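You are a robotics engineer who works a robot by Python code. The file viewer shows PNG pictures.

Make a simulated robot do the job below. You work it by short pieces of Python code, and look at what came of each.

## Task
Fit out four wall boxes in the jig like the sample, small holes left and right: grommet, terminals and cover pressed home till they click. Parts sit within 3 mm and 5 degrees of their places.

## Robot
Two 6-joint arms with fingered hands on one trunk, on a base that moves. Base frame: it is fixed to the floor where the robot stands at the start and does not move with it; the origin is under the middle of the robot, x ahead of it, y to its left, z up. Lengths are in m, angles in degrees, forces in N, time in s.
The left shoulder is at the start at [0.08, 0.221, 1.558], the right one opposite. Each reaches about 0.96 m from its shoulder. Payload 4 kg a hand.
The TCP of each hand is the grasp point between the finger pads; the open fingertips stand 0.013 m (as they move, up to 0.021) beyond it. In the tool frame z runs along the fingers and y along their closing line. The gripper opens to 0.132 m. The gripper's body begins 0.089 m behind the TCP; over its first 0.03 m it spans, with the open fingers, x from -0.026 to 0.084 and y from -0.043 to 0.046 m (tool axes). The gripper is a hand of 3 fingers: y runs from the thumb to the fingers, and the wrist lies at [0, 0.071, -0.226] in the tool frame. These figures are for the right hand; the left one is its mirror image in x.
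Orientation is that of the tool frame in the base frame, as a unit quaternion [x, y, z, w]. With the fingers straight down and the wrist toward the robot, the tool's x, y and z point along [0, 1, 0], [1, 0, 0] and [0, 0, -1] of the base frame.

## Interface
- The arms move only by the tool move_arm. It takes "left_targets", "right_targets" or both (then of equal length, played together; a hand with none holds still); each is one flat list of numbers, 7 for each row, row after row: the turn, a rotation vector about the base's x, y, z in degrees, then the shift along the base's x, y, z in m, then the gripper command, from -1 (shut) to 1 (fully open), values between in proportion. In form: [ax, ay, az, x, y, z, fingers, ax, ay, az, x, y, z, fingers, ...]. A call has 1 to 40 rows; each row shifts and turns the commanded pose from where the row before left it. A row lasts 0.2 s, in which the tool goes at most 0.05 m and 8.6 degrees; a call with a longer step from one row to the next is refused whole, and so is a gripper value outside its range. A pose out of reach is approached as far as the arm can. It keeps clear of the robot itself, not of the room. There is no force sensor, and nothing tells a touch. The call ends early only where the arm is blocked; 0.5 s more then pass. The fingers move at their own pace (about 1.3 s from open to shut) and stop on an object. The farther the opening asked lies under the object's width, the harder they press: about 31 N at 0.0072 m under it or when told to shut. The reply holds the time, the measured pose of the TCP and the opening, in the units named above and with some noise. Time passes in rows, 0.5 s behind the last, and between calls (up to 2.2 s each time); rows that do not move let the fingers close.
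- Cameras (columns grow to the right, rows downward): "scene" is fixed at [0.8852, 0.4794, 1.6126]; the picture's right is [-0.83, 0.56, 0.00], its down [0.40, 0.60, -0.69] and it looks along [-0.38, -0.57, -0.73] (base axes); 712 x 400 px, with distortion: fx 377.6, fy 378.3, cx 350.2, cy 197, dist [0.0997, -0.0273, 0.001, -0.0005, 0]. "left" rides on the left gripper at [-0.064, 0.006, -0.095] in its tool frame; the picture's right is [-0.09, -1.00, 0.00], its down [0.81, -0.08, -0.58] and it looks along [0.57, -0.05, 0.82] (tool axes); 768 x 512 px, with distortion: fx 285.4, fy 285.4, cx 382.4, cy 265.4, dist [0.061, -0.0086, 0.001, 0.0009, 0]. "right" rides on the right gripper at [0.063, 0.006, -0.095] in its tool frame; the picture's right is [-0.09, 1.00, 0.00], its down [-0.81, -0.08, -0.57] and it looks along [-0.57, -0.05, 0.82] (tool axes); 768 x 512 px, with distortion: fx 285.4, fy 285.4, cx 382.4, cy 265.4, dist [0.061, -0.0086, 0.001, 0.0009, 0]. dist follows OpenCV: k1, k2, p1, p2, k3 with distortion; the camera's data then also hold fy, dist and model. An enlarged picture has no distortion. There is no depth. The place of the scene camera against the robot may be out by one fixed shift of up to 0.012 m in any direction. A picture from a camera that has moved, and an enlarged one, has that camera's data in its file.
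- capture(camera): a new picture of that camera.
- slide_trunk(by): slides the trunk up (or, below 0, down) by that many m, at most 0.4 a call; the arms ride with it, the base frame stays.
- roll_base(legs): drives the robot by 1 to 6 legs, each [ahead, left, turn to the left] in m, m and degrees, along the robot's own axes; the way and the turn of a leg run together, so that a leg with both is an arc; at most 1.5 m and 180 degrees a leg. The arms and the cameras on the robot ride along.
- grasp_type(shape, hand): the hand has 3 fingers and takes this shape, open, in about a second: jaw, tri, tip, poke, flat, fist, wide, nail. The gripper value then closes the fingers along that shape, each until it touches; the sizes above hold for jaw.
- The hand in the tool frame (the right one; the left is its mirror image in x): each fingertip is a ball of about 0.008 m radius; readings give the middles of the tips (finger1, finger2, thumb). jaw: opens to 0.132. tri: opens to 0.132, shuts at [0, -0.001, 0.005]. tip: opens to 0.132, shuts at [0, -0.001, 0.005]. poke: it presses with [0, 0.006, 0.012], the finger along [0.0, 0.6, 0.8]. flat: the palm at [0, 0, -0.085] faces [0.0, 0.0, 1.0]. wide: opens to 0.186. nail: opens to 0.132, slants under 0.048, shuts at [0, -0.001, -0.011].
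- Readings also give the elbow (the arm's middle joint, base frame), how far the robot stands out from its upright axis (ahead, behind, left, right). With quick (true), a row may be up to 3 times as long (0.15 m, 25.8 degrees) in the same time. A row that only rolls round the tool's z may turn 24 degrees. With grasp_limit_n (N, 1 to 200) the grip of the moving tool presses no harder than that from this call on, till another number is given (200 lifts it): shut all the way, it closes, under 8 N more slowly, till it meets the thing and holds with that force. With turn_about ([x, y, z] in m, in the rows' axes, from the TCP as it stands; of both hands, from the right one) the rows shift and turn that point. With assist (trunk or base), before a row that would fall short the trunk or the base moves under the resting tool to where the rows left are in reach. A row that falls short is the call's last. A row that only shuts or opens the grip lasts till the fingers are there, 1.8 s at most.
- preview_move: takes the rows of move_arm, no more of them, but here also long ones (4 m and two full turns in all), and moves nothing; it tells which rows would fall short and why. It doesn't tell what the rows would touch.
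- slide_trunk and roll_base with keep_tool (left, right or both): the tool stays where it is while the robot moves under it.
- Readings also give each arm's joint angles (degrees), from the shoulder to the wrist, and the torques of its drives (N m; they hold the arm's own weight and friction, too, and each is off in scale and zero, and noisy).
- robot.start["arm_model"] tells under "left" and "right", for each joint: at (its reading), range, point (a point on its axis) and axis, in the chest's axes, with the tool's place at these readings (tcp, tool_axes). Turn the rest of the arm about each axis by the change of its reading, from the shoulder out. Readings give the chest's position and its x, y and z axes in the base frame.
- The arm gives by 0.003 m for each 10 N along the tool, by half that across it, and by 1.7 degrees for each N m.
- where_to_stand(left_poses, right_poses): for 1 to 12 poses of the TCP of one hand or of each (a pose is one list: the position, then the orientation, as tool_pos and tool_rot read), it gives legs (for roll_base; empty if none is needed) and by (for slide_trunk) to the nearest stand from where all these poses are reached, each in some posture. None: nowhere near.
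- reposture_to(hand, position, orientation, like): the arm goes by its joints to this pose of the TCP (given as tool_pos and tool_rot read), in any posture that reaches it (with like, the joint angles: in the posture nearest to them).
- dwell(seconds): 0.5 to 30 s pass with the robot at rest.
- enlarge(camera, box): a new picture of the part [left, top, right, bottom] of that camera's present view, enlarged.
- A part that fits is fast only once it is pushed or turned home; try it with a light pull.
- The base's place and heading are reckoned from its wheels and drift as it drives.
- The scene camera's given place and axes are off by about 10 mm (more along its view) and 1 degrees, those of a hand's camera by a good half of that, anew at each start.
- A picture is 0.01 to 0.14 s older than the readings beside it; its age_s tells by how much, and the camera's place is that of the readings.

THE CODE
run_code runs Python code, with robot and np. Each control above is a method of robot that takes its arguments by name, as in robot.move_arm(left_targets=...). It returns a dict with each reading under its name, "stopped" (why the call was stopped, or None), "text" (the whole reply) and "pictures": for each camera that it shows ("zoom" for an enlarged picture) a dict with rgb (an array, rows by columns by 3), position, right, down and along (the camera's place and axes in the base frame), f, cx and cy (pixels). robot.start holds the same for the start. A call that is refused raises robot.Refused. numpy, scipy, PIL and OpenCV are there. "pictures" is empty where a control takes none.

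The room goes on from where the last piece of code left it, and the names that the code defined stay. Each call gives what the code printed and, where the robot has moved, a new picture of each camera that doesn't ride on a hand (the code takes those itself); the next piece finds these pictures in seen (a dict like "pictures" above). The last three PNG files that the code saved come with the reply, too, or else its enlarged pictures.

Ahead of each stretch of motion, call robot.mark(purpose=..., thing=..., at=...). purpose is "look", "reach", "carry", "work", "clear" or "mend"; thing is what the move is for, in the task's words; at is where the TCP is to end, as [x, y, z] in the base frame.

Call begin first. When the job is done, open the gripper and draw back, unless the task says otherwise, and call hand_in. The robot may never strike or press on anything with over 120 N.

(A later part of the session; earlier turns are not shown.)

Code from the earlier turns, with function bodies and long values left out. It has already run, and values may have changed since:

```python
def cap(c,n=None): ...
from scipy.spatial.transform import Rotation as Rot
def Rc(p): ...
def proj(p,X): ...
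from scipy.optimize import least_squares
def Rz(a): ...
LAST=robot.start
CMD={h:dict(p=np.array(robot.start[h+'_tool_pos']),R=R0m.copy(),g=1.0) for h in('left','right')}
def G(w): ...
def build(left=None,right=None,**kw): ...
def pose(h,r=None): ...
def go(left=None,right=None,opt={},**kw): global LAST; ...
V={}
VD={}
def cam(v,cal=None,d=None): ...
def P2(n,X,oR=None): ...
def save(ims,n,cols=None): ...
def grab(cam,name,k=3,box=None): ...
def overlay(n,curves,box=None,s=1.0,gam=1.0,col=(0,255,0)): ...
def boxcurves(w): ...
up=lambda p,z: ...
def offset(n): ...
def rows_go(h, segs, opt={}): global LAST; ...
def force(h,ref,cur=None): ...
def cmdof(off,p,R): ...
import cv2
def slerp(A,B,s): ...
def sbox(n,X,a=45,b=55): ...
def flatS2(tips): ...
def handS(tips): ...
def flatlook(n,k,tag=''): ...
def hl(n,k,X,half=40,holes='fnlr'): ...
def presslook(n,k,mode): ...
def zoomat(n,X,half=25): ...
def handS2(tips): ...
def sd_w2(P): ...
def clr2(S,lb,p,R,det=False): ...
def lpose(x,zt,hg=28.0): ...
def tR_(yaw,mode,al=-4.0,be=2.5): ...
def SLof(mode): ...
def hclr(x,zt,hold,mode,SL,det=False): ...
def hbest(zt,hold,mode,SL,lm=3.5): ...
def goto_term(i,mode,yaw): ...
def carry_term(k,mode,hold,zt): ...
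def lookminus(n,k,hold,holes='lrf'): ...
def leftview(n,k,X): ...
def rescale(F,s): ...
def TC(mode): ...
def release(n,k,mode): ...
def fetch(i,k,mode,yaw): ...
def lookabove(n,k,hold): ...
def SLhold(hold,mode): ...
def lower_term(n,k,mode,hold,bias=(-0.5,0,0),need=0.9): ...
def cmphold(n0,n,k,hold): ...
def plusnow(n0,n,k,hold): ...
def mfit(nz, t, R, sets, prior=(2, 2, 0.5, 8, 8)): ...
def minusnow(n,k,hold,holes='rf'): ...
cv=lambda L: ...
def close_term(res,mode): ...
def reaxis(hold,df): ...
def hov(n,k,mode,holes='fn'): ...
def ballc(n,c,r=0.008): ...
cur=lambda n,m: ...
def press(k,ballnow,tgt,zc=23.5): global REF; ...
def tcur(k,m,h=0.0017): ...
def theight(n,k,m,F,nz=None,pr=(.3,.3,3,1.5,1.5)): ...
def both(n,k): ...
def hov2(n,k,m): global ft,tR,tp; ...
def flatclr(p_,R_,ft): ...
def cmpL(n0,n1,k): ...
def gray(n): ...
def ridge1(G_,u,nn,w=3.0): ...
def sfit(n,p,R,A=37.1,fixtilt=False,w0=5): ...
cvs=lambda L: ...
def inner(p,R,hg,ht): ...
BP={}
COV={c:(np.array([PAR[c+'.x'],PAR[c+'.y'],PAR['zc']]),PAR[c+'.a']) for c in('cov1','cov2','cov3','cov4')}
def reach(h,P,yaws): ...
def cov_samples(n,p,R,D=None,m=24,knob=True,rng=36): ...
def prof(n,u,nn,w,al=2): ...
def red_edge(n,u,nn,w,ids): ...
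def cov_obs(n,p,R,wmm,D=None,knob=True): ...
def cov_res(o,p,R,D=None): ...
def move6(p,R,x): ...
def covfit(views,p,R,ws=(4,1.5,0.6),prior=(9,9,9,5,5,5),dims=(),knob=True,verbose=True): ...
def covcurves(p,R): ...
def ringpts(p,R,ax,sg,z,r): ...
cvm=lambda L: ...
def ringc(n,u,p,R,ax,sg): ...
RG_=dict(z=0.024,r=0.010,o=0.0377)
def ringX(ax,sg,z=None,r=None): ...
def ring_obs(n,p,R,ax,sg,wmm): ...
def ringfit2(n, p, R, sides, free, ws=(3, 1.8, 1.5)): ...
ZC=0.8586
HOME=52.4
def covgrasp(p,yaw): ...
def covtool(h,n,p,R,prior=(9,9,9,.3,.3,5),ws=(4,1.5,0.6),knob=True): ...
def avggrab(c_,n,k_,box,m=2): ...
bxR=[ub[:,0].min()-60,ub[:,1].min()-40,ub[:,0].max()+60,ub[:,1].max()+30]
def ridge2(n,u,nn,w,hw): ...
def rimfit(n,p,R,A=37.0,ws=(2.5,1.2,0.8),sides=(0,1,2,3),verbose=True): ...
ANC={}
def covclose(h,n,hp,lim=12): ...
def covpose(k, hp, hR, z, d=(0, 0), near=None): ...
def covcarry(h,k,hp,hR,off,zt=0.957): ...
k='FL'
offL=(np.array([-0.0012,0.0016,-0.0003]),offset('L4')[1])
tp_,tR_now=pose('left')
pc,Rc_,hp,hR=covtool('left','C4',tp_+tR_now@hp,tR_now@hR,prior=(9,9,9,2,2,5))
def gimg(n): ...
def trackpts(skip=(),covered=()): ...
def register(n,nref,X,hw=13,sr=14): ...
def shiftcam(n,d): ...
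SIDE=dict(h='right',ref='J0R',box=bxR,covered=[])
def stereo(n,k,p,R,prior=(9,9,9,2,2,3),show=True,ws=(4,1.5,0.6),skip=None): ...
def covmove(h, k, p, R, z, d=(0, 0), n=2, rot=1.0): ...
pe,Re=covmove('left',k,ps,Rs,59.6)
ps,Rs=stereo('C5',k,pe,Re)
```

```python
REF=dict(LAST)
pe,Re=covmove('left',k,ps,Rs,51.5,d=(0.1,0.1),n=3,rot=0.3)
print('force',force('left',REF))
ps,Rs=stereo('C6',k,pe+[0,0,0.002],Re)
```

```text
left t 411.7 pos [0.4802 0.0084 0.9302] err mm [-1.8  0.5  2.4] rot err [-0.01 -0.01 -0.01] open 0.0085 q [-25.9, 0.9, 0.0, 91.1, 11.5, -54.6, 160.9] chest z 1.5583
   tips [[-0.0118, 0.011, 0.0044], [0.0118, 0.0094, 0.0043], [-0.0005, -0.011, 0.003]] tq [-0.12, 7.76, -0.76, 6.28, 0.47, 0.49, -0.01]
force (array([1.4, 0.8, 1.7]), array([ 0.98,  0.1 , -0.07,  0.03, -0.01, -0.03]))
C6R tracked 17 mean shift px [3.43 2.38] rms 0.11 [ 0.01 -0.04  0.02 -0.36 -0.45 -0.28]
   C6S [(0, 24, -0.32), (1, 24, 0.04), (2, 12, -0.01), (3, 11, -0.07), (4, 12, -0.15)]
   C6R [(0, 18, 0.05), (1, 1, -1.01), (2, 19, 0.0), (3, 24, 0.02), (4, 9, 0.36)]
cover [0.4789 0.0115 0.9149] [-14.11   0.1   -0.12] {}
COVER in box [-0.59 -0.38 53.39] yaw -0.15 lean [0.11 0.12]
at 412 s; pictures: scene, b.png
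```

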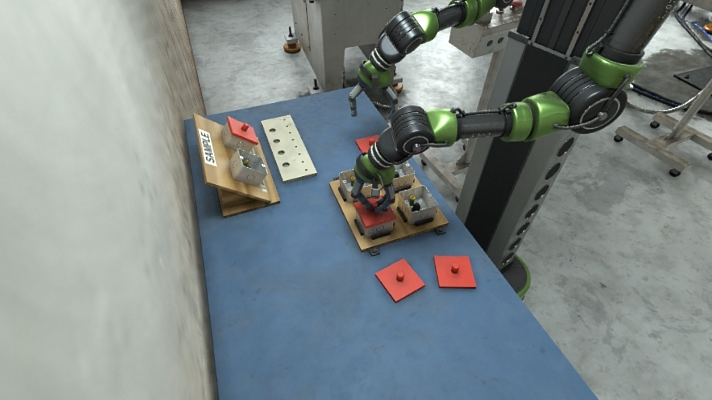

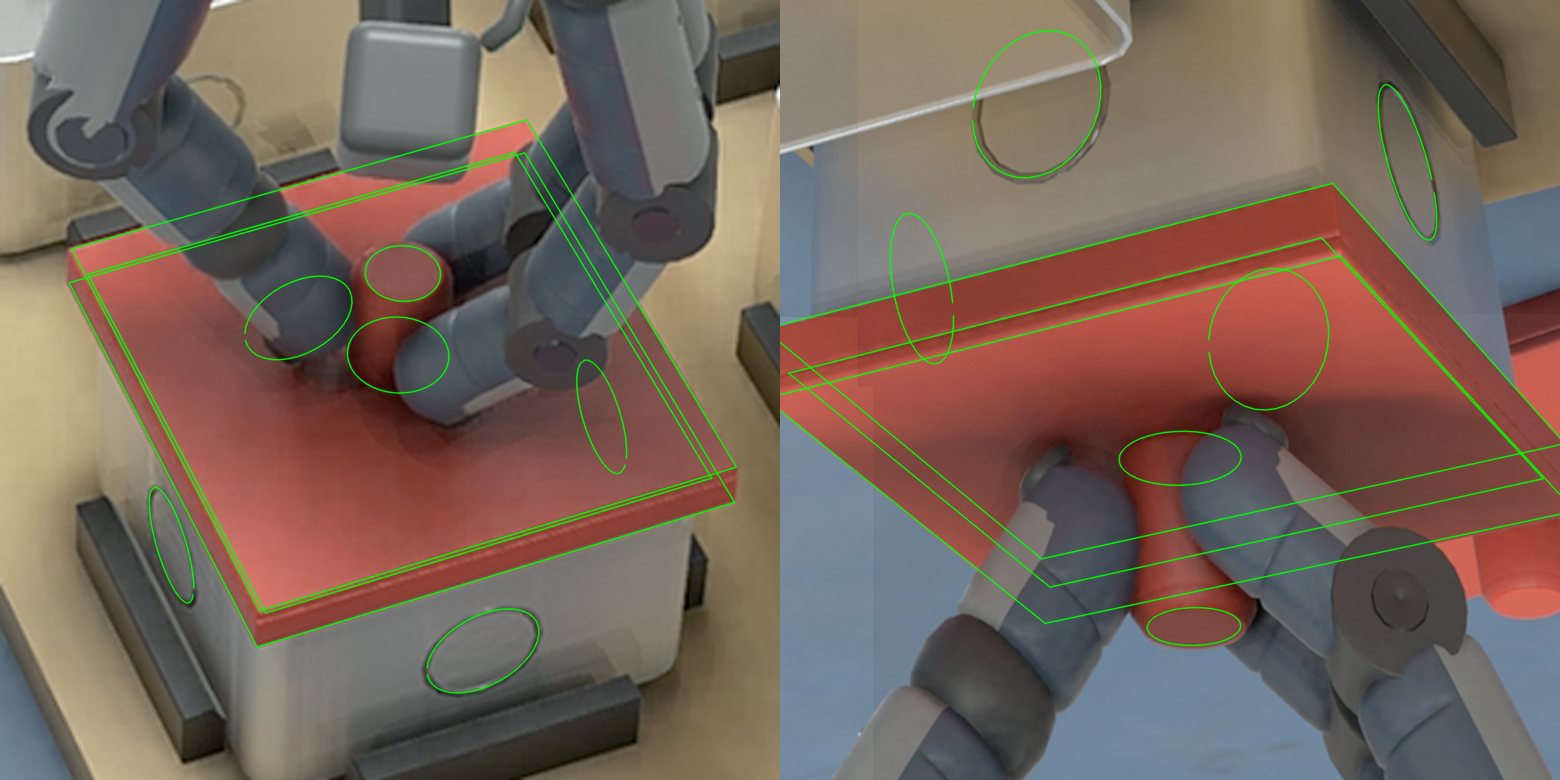

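```python
h='left';P0=CMD[h]['p'].copy();robot.mark(purpose='work',thing='cover',at=(P0-[0,0,0.001]).tolist())
rows_go(h,[(P0-[0,0,0.014],None,None,4),(None,None,None,1)]);print('force',force(h,REF))
ps,Rs=stereo('C7',k,ps,Rs)
```

```text
left t 412.9 pos [0.4809 0.0082 0.9282] err mm [-1.1  0.3 14.4] rot err [-0.14 -0.57  0.09] open 0.0115 q [-25.8, 1.2, 0.0, 90.0, 11.7, -53.4, 160.6] chest z 1.5577
   tips [[-0.0122, 0.0124, 0.0038], [0.0118, 0.0107, 0.0044], [0.0001, -0.0104, 0.0018]] tq [-1.74, 0.03, -0.96, -3.71, 0.59, -1.01, 0.22]
force (array([ 2.1,  3. , 23.9]), array([ 0.38,  2.29, -1.05,  0.01, -0.1 , -0.01]))
C7R tracked 15 mean shift px [-9.03  2.14] rms 0.2 [-0.07 -0.14 -0.06  1.92 -1.27 -1.32]
   C7S [(0, 24, -0.35), (1, 24, 0.04), (2, 11, 0.06), (3, 4, 0.36), (4, 16, -0.3)]
   C7R [(0, 18, 0.04), (1, 1, -0.32), (2, 19, -0.01), (3, 24, 0.02), (4, 9, 0.25)]
cover [0.4793 0.0118 0.9138] [-14.09   0.13  -0.04] {}
COVER in box [-0.25  0.08 52.23] yaw -0.13 lean [0.13 0.04]
at 413 s; pictures: scene, b.png
```

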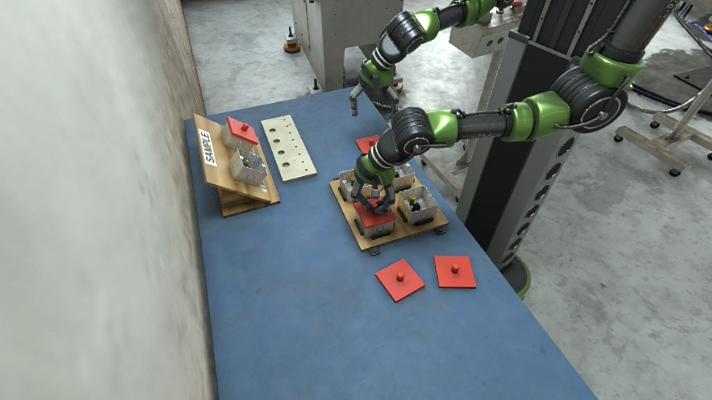

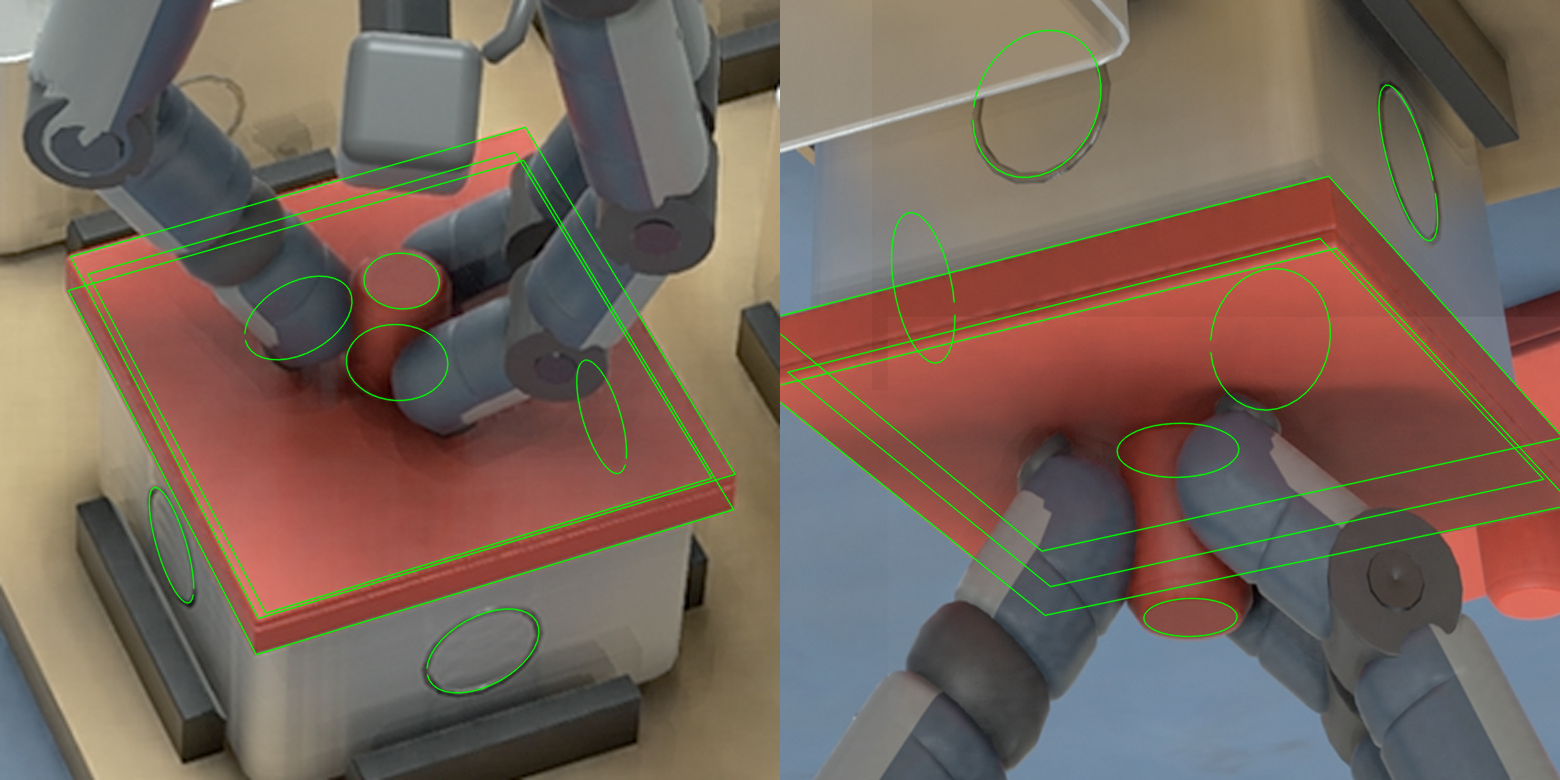

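```python
rows_go(h,[(P0+[0,0,0.001],None,None,3),(P0+[0,0,0.0048],None,None,1)]);print('force',force(h,REF))
pp_,Rp_=stereo('C8',k,ps+[0,0,0.003],Rs)
def boxshift(n,k,p,R):
    # place of the box under a cover, by its knock-out rings, against the picture n
    b,Rb=BP[k];out=[]
    for m_,SD_ in((n+'S',[(1,1),(0,1)]),(n+'R',[(1,-1),(0,-1)] if SIDE['h']=='right' else [(1,1),(0,1)])):
        d0=Rb.T@(p-b)*1000-[0,0,HOME];x=ringfit2(m_,b,Rb,SD_,(lambda x:(b+Rb@(np.array([d0[0],d0[1],d0[2]+x[0]])/1000),Rb,RG_['z'],RG_['r']),1),ws=(2.5,1.6));out.append(d0[2]+x[0])
    print('box height by rings',np.round(out,2))
boxshift('C8',k,pp_,Rp_);boxshift('C7',k,ps,Rs)
```

```text
left t 414.3 pos [0.4803 0.0078 0.9329] err mm [-1.7 -0.1  0.3] rot err [ 0.04  0.15 -0.01] open 0.0095 q [-25.9, 1.0, 0.0, 91.6, 11.3, -55.2, 161.2] chest z 1.559
   tips [[-0.0121, 0.0123, 0.0045], [0.012, 0.0104, 0.0043], [-0.0001, -0.0095, 0.0031]] tq [0.04, 9.48, -0.64, 8.65, 0.37, 0.78, -0.08]
force (array([ 1.4, -0.1, -3.8]), array([ 0.78, -0.41,  0.17,  0.03,  0.01, -0.03]))
C8R tracked 17 mean shift px [3.57 3.03] rms 0.12 [-0.   -0.04  0.03 -0.48 -0.88 -0.81]
   C8S [(0, 24, -0.29), (1, 24, 0.03), (2, 12, -0.03), (3, 12, -0.1), (4, 14, -0.2)]
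   C8R [(0, 18, 0.03), (2, 19, -0.0), (3, 24, 0.02), (4, 9, 0.36)]
cover [0.4786 0.0115 0.9183] [-14.23  -0.65   0.15] {}
COVER in box [-0.85 -0.4  56.71] yaw -0.27 lean [-0.64 -0.15]
ring fit [-0.22] n 71 med 0.71
ring fit [0.14] n 69 med 1.07
box height by rings [4.1  4.45]
ring fit [-0.09] n 70 med 0.41
ring fit [0.11] n 59 med 0.76
box height by rings [-0.27 -0.06]
at 414 s; pictures: scene, b.png
```

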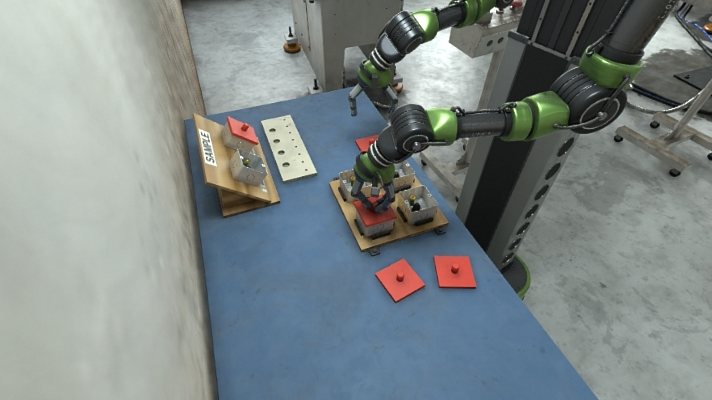

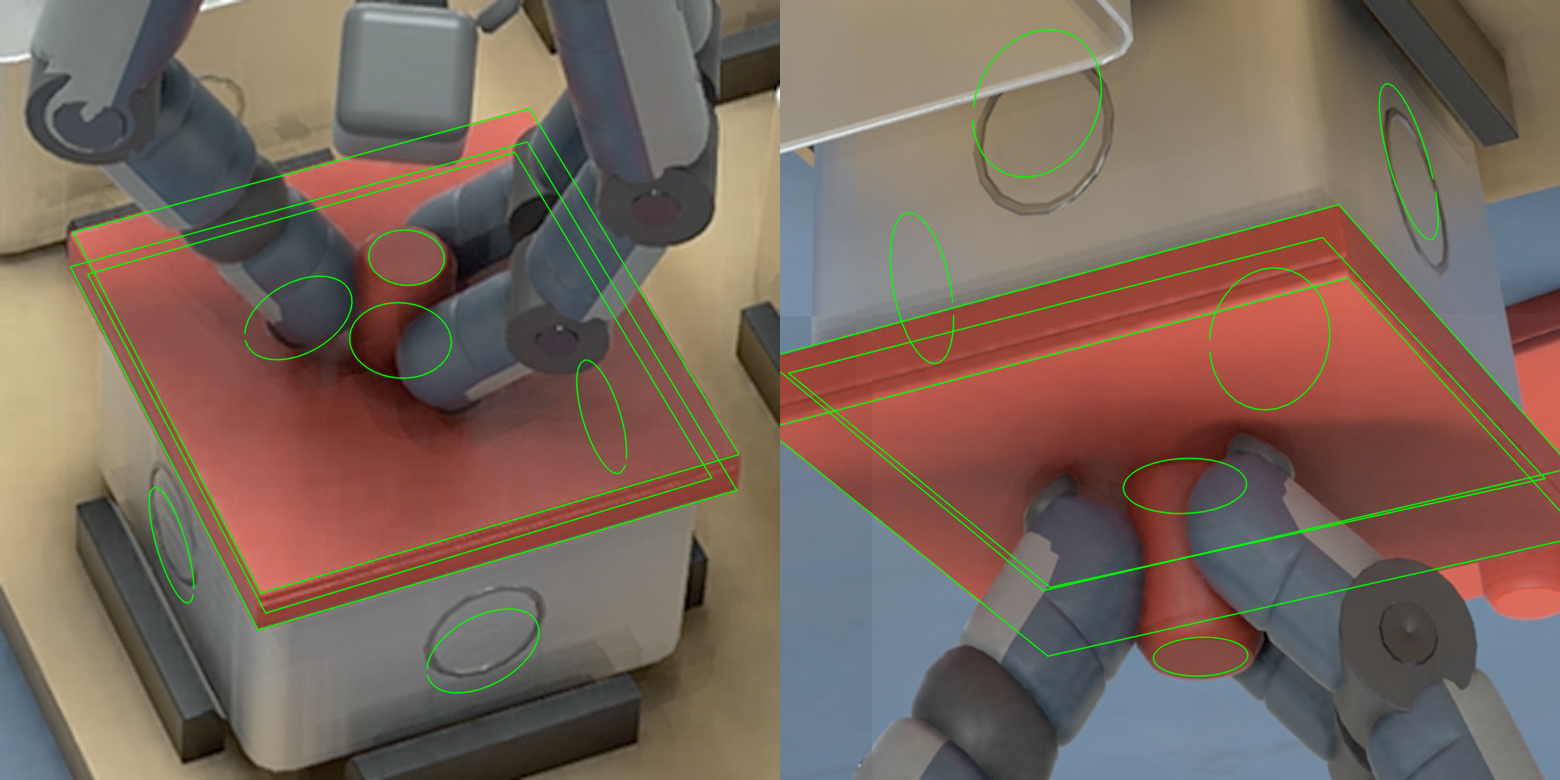

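```python
def covleave(h,P0):
    robot.mark(purpose='clear',thing='cover',at=(P0+[0,0,0.03]).tolist())
    rows_go(h,[(P0-[0,0,0.0003],None,None,2),(None,None,G(0.034),1)],opt={'grasp_limit_n':200})
def covgoto(h,name,yaw,off,zt=0.96):
    c=CMD[h];pg,Rg=cmdof(off,*covgrasp(up(COV[name][0],ZC),yaw));D=np.linalg.norm((pg-c['p'])[:2])
    W=[(up(c['p'],0.952),None,None,0.025),(up(c['p']+0.03/D*(pg-c['p']),zt),slerp(c['R'],Rg,0.2),None),(up(pg+0.04/D*(c['p']-pg),0.945),Rg,G(0.036)),(pg+[0,0,0.035],None,None,0.035),(pg+[0,0,0.014],None,None,0.02)]
    a,end,n_=build(**{h:W});r=robot.preview_move(**a);print(n_,r['text'][:60])
    if not r['text'].startswith('every row'): print(r['text']);return None
    robot.mark(purpose='reach',thing='cover',at=pg.tolist());go(**{h:W});return pg
covleave('left',P0)
covgoto('left','cov2',120,(np.array([-0.0018,0.002,-0.0002]),offL[1]))
pc,Rc_,hp,hR=covtool('left','D2',up(COV['cov2'][0],ZC),Rz(COV['cov2'][1]))
pF,RF=stereo('D2','FL',ps,Rs);DONE={'FL':(pF,RF)}
```

```text
left t 416.2 pos [0.4796 0.0096 0.9287] err mm [-2.4  1.7  1.2] rot err [-0.21  0.16 -0.01] open 0.0347 q [-25.8, 0.9, 0.0, 91.0, 11.6, -54.4, 160.8] chest z 1.5574
   tips [[-0.0122, 0.0253, 0.0055], [0.0119, 0.0263, 0.0047], [0.0004, -0.0263, 0.0039]] tq [-0.03, 7.53, -1.01, 6.91, 0.24, 0.81, -0.11]
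9 every row is in reach
left fingertips at the last pose, as n
left t 418.6 pos [0.5268 0.1691 0.8889] err mm [-1.8  2.   1.8] rot err [0.01 0.15 0.27] open 0.0344 q [1.4, 5.8, 0.0, 78.1, 37.7, -67.5, 108.7] chest z 1.5568
   D2 [(0, 17, -0.0), (2, 12, -0.0), (3, 17, -0.0), (4, 14, -0.05)]
cover [0.5263 0.1712 0.8584] [-4.21  0.09 -0.11] {}
cover in tool [-0.4   2.28 30.02] axis [0.12 0.09] yaw -145.99
D2R tracked 17 mean shift px [3.17 3.73] rms 0.16 [ 0.03 -0.04  0.02 -0.32 -0.67 -0.48]
   D2S [(0, 24, -0.37), (1, 18, -0.04), (2, 24, -0.06), (3, 10, -0.24), (4, 17, -0.15)]
   D2R [(0, 24, -0.01), (1, 9, -0.01), (2, 19, -0.01), (3, 24, 0.01), (4, 7, -0.19)]
cover [0.4789 0.012  0.9139] [-13.89   0.05  -0.09] {}
COVER in box [-0.75  0.15 52.3 ] yaw 0.08 lean [0.06 0.09]
at 419 s; pictures: scene, a.png, b.png
```

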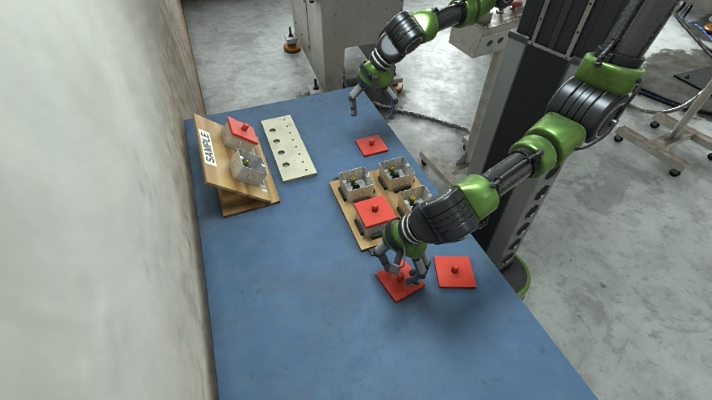

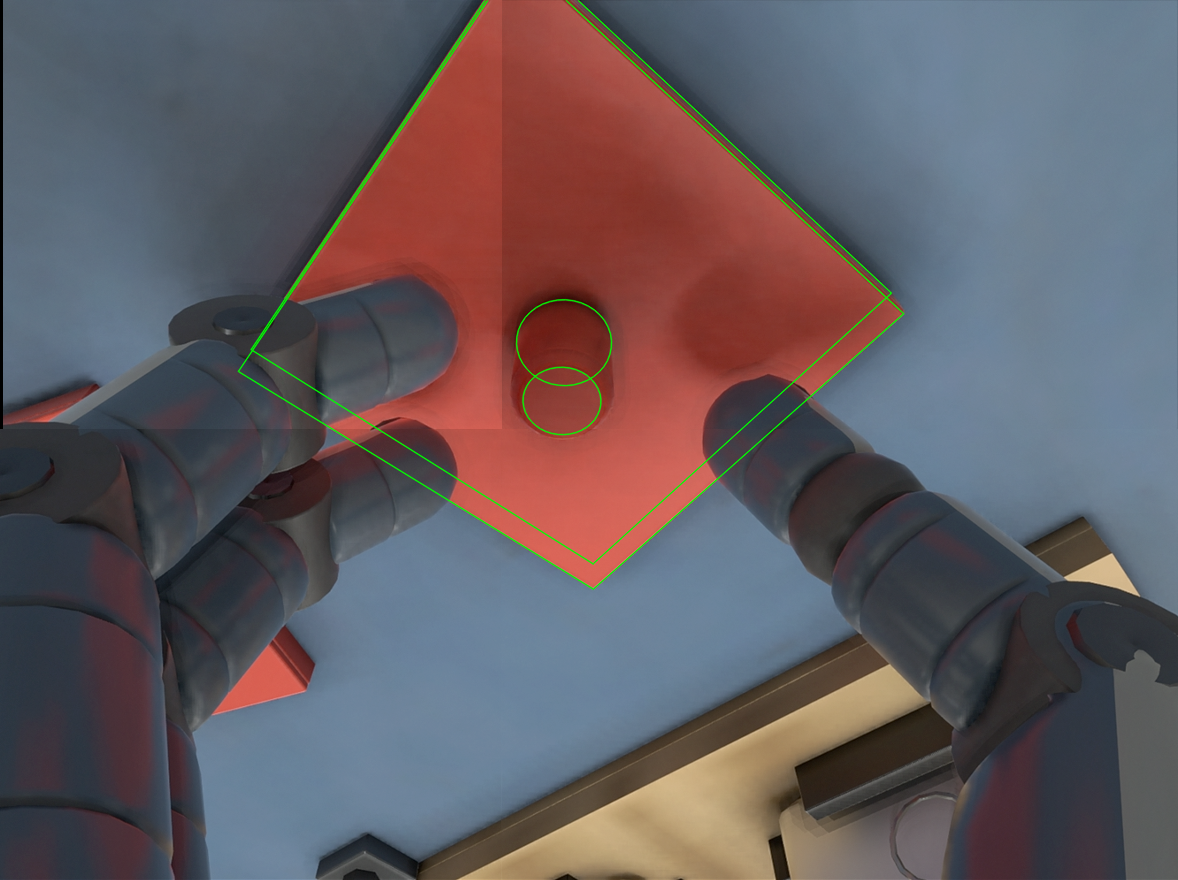

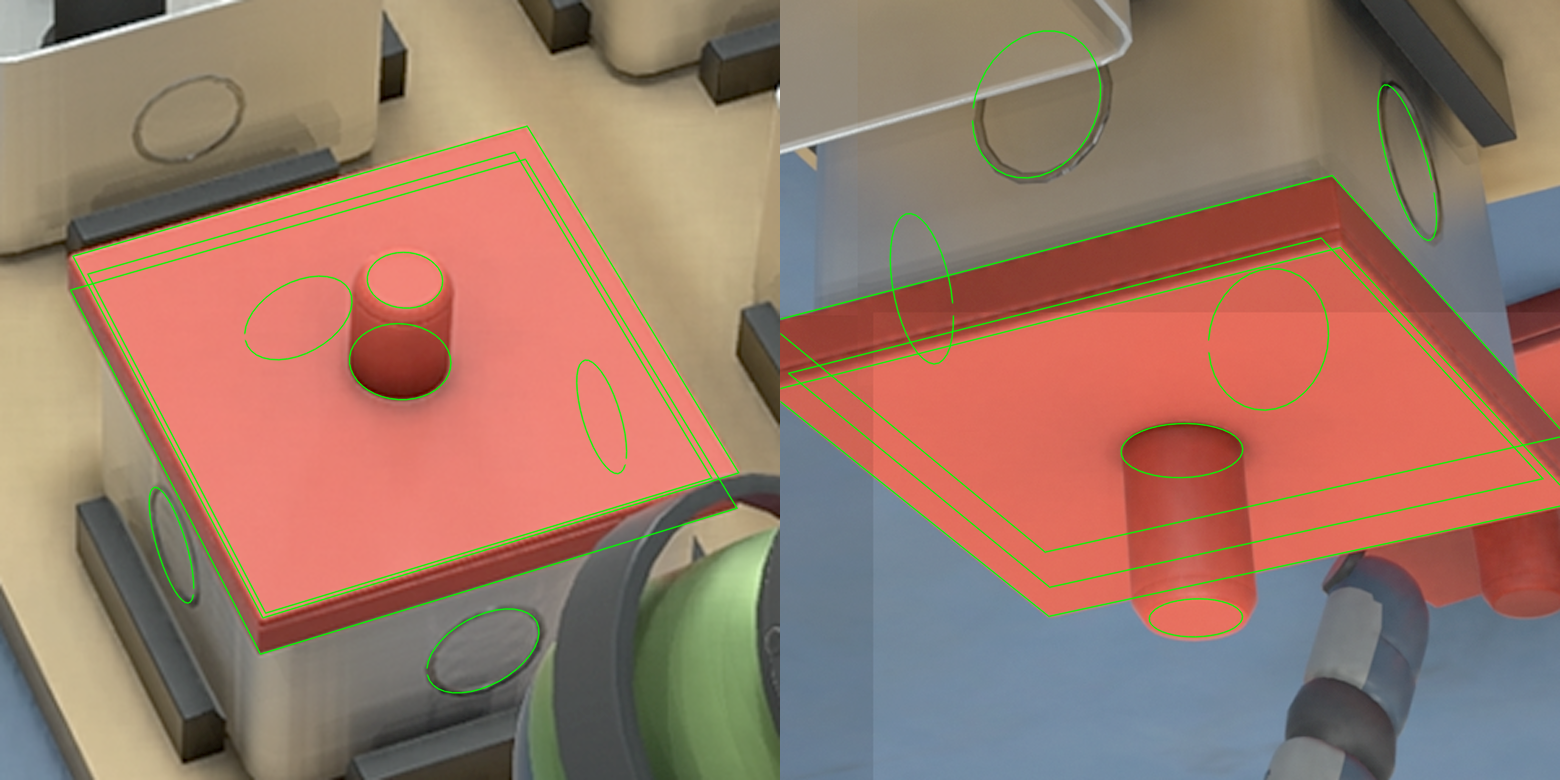

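```python
SIDE['covered']=['FL']
covclose('left','D2',hp)
pc,Rc_,hp,hR=covtool('left','D3',pc,Rc_,prior=(9,9,9,2,2,5))
```

```text
left t 420.5 pos [0.5256 0.1692 0.873 ] err mm [-2.6  1.8  1.6] rot err [0.12 0.18 0.27] open 0.0111 q [1.4, 6.2, 0.0, 75.0, 38.4, -65.3, 106.9] chest z 1.5568
   tips [[-0.0121, 0.0115, 0.0046], [0.0117, 0.0102, 0.0024], [-0.0002, -0.0105, 0.0036]] tq [-0.28, 9.43, -0.72, 6.79, 0.46, 0.29, -0.09]
   D3 [(0, 7, 0.0), (2, 10, 0.0), (3, 16, -0.0), (4, 15, -0.16)]
cover [0.5255 0.1727 0.8587] [-6.42  0.18 -0.8 ] {}
cover in tool [-1.35  2.69 13.58] axis [-0.39  0.75] yaw -143.74
at 421 s; pictures: scene, a.png
```

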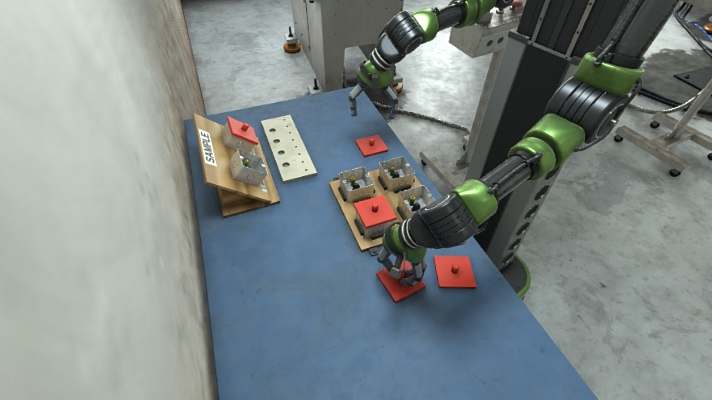

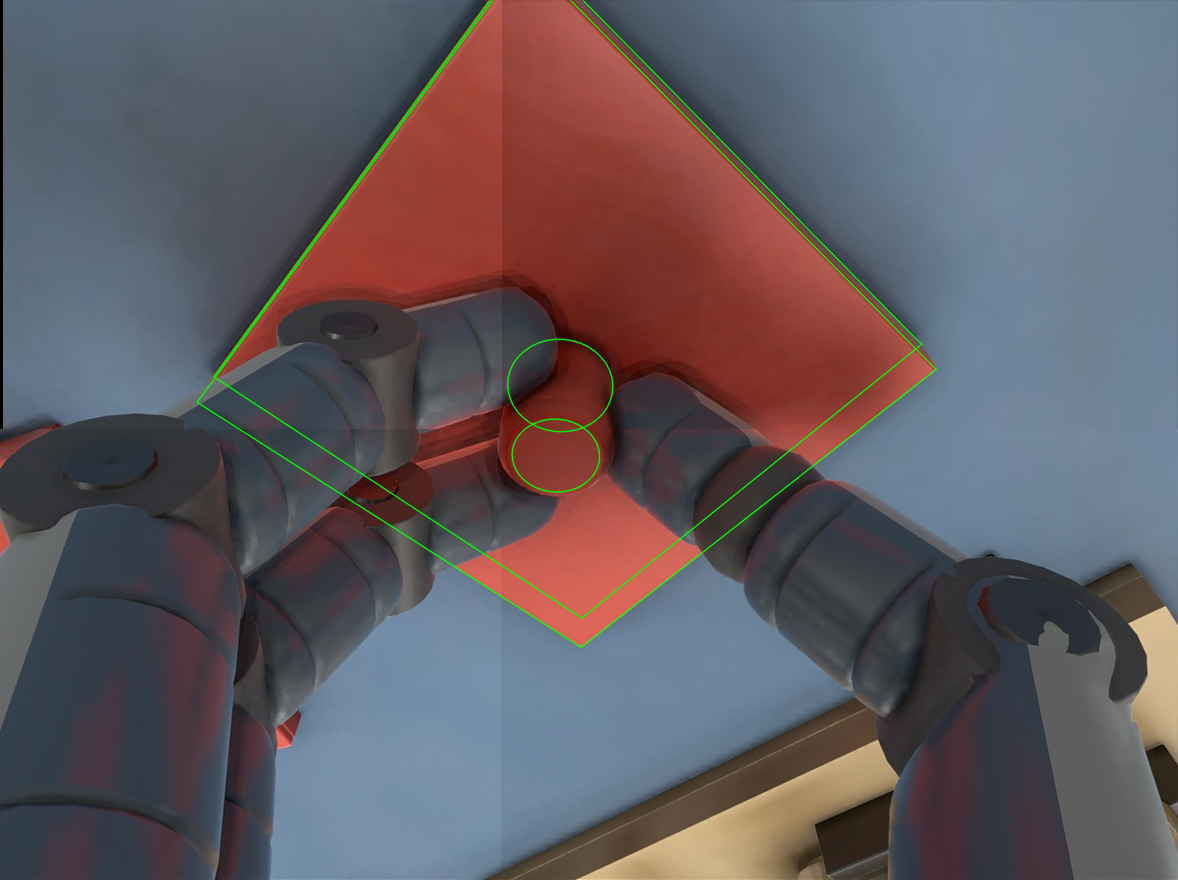

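```python
k='FR';offL=(np.array([-0.0006,0.0018,0.0]),offset('L8')[1])
j=covcarry('left',k,hp,hR,offL,zt=0.973)
tp_,tR_now=pose('left');pc,Rc_,hp,hR=covtool('left','D4',tp_+tR_now@hp,tR_now@hR,prior=(9,9,9,2,2,5))
ps,Rs=stereo('D4',k,pc,Rc_);print('hand camera says',(BP[k][1].T@(pc-BP[k][0])*1000).round(2))
```

```text
15 every row is in reach
left fingertips at the last pose, as now bent (base frame): [[0.454, -0.096, 0.939], [0.433, -0.107, 0.941], [0.452, -0.122, 0.9
left t 424.2 pos [ 0.4475 -0.1118  0.9441] err mm [-2.1  1.5  1. ] rot err [0.28 0.27 0.16] open 0.0098 q [-38.6, 8.3, 0.0, 84.6, 20.7, -59.3, 145.3] chest z 1.5575
   D4 [(0, 22, -0.0), (1, 22, -0.0), (2, 8, 0.01), (3, 16, -0.0), (4, 13, -0.13)]
cover [ 0.448  -0.1087  0.9298] [-14.34  -0.35  -0.49] {}
cover in tool [-1.55  2.79 13.97] axis [-0.18  1.68] yaw -143.57
D4R tracked 9 mean shift px [3.68 5.04] rms 0.26 [ 0.   -0.04  0.02 -0.58 -1.16 -0.7 ]
   D4S [(0, 24, -0.6), (1, 24, 0.07), (2, 14, 0.05), (3, 16, -0.03), (4, 17, -0.22)]
   D4R [(0, 14, 0.02), (1, 3, 0.03), (2, 24, 0.01), (3, 24, 0.03), (4, 10, 0.16)]
cover [ 0.4485 -0.1085  0.9293] [-14.28  -0.48  -0.45] {}
COVER in box [-0.72 -0.31 67.71] yaw -0.14 lean [-0.48  0.46]
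hand camera says [-1.13 -0.69 68.15]
at 424 s; pictures: scene, a.png, b.png
```

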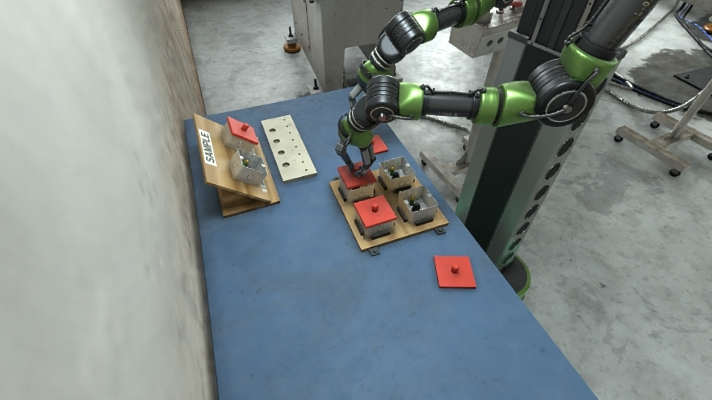

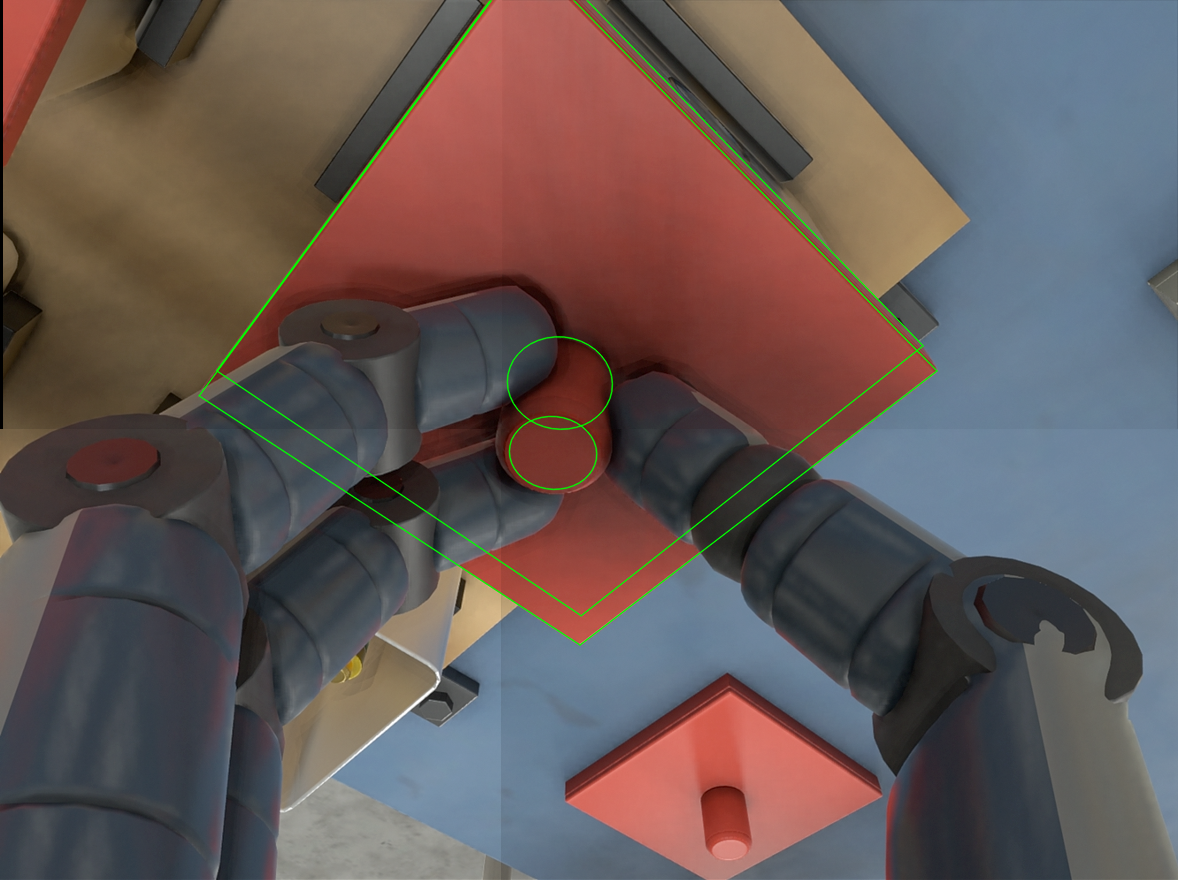

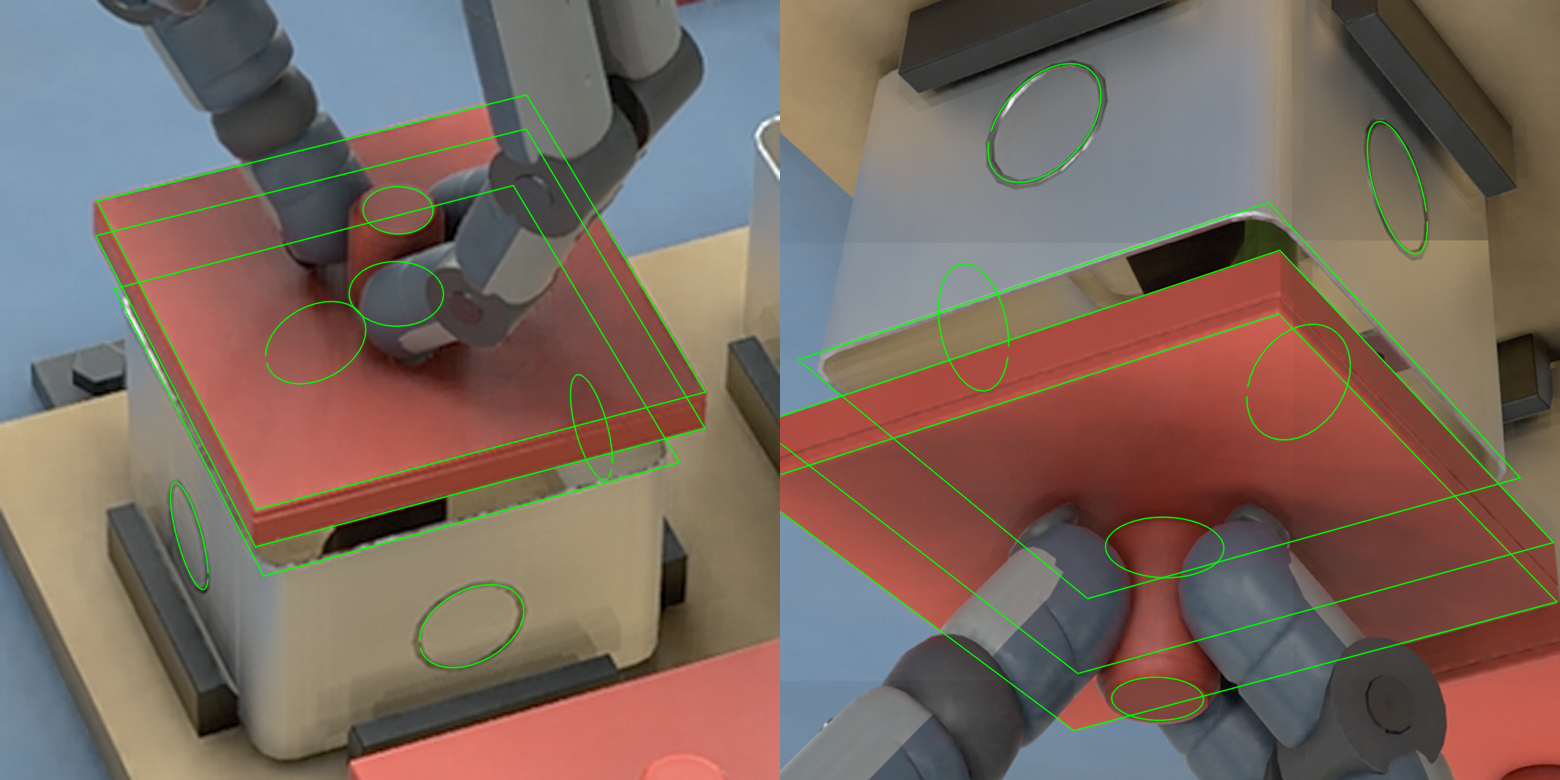

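```python
robot.mark(purpose='carry',thing='cover',at=(CMD['left']['p']-[0,0,0.014]).tolist())
pe,Re=covmove('left',k,ps,Rs,59.6,d=(-0.25,0))
ps,Rs=stereo('D5',k,pe,Re)
```

```text
left t 425.3 pos [ 0.4487 -0.113   0.9367] err mm [-1.5  0.3  1.7] rot err [0.02 0.21 0.02] open 0.0085 q [-38.5, 8.9, 0.0, 82.6, 20.9, -58.6, 144.9] chest z 1.5575
   tips [[-0.0121, 0.0115, 0.0046], [0.0117, 0.0092, 0.0036], [-0.0002, -0.0105, 0.0036]] tq [0.11, 10.56, -0.61, 7.68, 0.32, 0.64, -0.08]
D5R tracked 9 mean shift px [4.13 5.1 ] rms 0.25 [-0.   -0.04  0.02 -0.7  -1.19 -0.72]
   D5S [(0, 24, -0.39), (1, 24, 0.03), (2, 14, 0.17), (3, 15, -0.1), (4, 16, -0.17)]
   D5R [(0, 14, 0.04), (1, 12, -0.02), (2, 24, -0.01), (3, 24, 0.01), (4, 11, 0.23)]
cover [ 0.4494 -0.1093  0.9217] [-14.48   0.37   0.15] {}
COVER in box [ 0.41 -0.85 60.08] yaw -0.34 lean [ 0.37 -0.16]
at 425 s; pictures: scene, b.png
```

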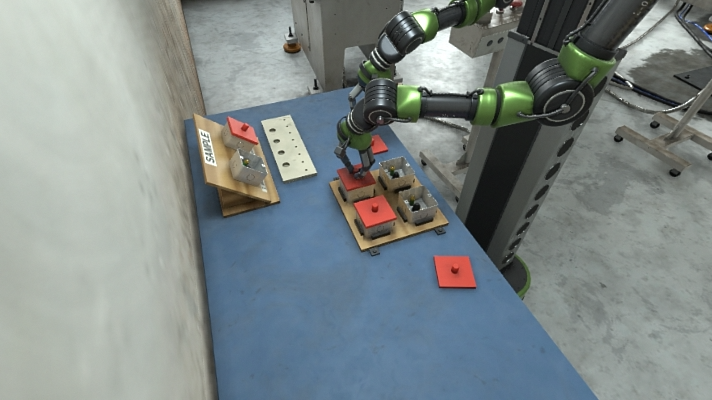

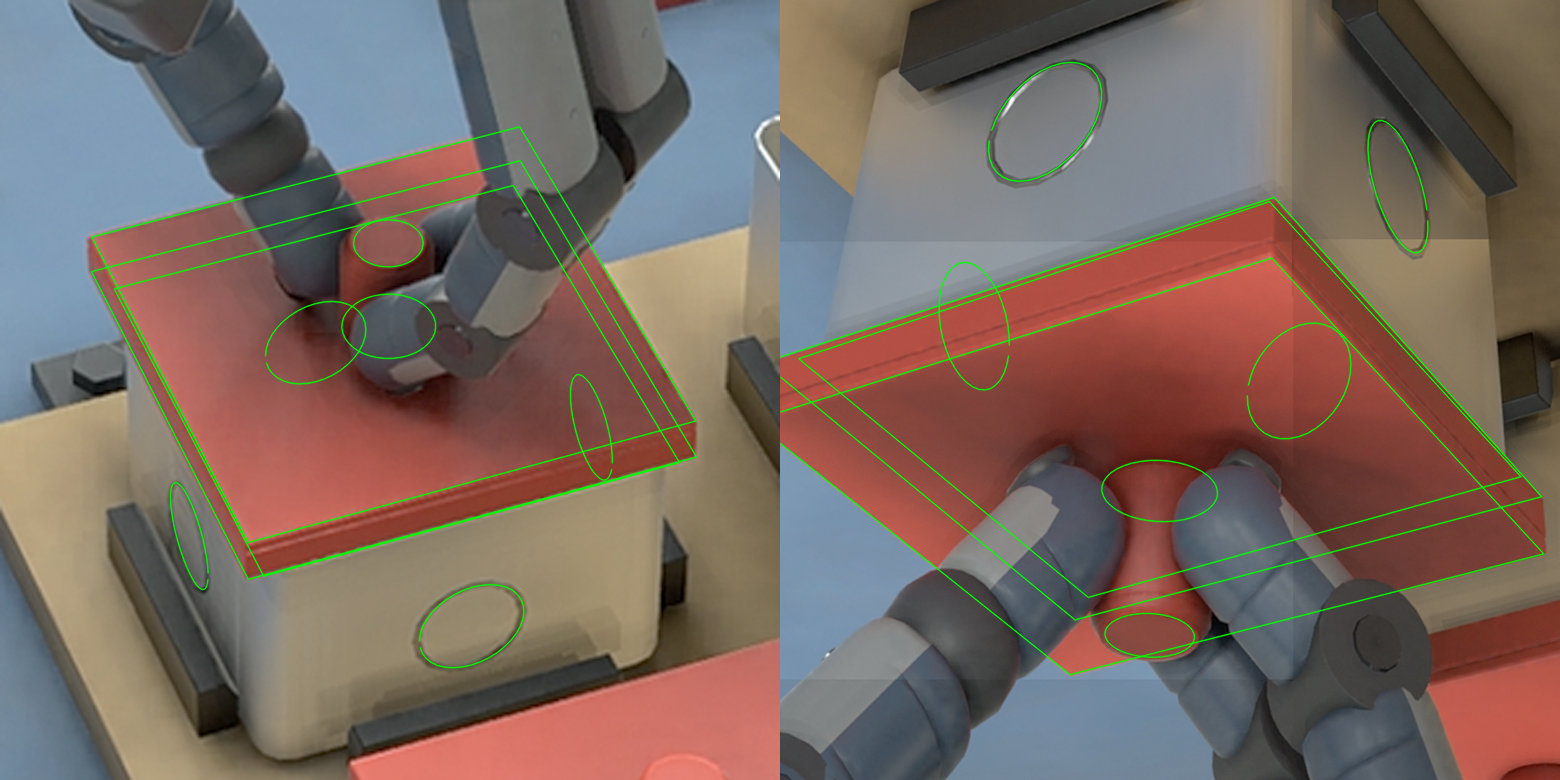

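```python
pe,Re=covmove('left',k,ps,Rs,59.2,d=(-0.05,-0.1),n=1,rot=0.8)
ps,Rs=stereo('D6',k,pe,Re,show=False)
```

```text
left t 426.0 pos [ 0.4493 -0.1116  0.9334] err mm [-0.6  0.8 -0.7] rot err [-0.08  0.17  0.33] open 0.0078 q [-38.5, 8.4, 0.0, 82.9, 20.7, -57.8, 145.2] chest z 1.5575
   tips [[-0.0121, 0.0115, 0.0046], [0.0117, 0.0092, 0.0036], [-0.0002, -0.0105, 0.0036]] tq [-0.28, 10.37, -1.01, 7.79, 0.21, 0.76, -0.04]
D6R tracked 10 mean shift px [3.78 4.89] rms 0.25 [-0.   -0.03  0.03 -0.65 -1.16 -0.67]
   D6S [(0, 24, -0.39), (1, 24, 0.06), (2, 14, 0.13), (3, 16, -0.04), (4, 15, -0.0)]
   D6R [(0, 15, 0.03), (1, 14, -0.03), (2, 24, -0.02), (3, 24, 0.01), (4, 12, 0.18)]
cover [ 0.4485 -0.1076  0.9194] [-13.97   0.09   0.09] {}
COVER in box [-0.87  0.53 57.77] yaw 0.17 lean [ 0.09 -0.09]
at 426 s; pictures: scene, 2411_zoom.png, 2412_zoom.png, 2413_zoom.png
```

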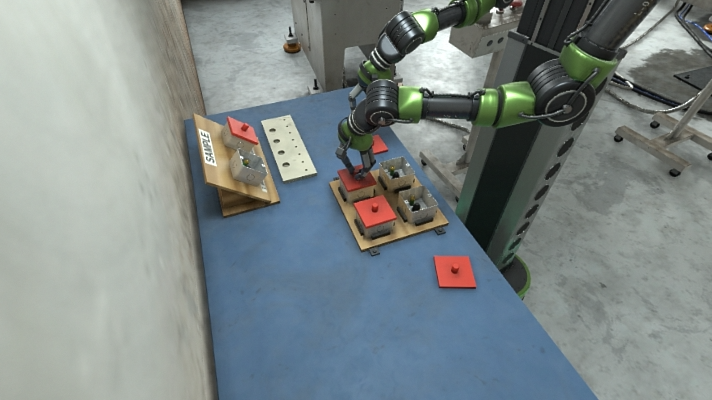

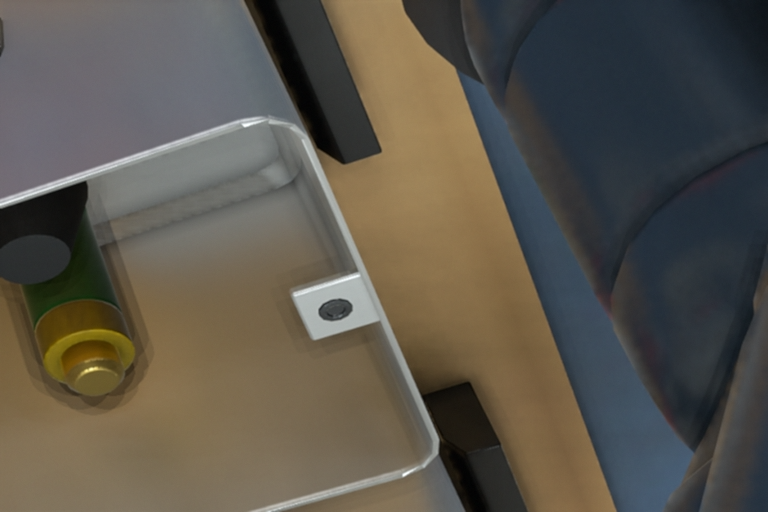

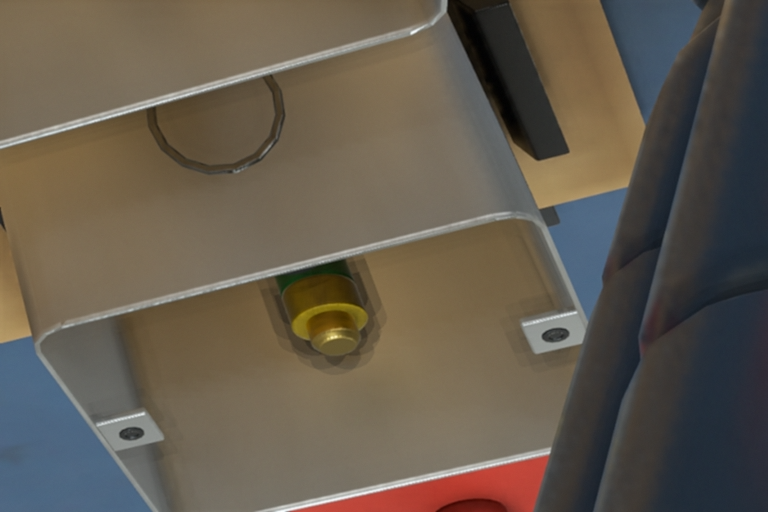

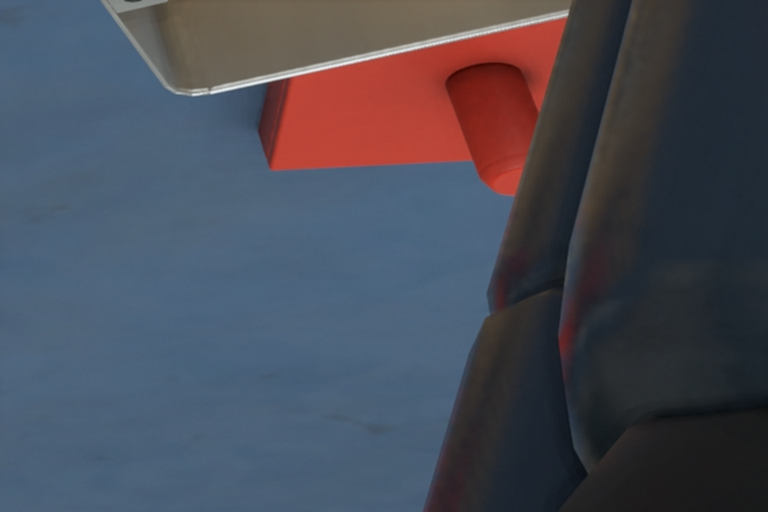

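```python
REF=dict(LAST)
pe,Re=covmove('left',k,ps,Rs,52.0,d=(-0.55,0.3),n=3,rot=0.3)
print('force',force('left',REF))
ps,Rs=stereo('D7',k,pe+[0,0,0.0015],Re)
```

```text
left t 427.4 pos [ 0.4489 -0.1118  0.9294] err mm [-1.3  0.9  1. ] rot err [-0.03  0.08  0.38] open 0.0078 q [-38.5, 8.5, 0.0, 82.0, 21.0, -56.9, 144.8] chest z 1.5575
   tips [[-0.0121, 0.0115, 0.0046], [0.0117, 0.0092, 0.0036], [-0.0002, -0.0105, 0.0036]] tq [-0.17, 8.66, -0.63, 6.65, 0.28, 0.33, -0.12]
force (array([ 1.2, -0.6,  1.9]), array([ 0.3 ,  0.04, -0.04,  0.06, -0.03, -0.16]))
D7R tracked 10 mean shift px [3.8  5.22] rms 0.32 [-0.01 -0.03  0.02 -0.64 -1.23 -0.64]
   D7S [(0, 24, -0.35), (1, 24, 0.06), (2, 14, 0.09), (3, 16, -0.02), (4, 17, -0.11)]
   D7R [(0, 15, 0.03), (1, 13, 0.01), (2, 24, -0.01), (3, 24, 0.01), (4, 12, -0.01)]
cover [ 0.4489 -0.1081  0.915 ] [-14.21   0.02   0.  ] {}
COVER in box [-0.38  0.1  53.43] yaw -0.07 lean [ 0.02 -0.01]
at 427 s; pictures: scene, b.png
```

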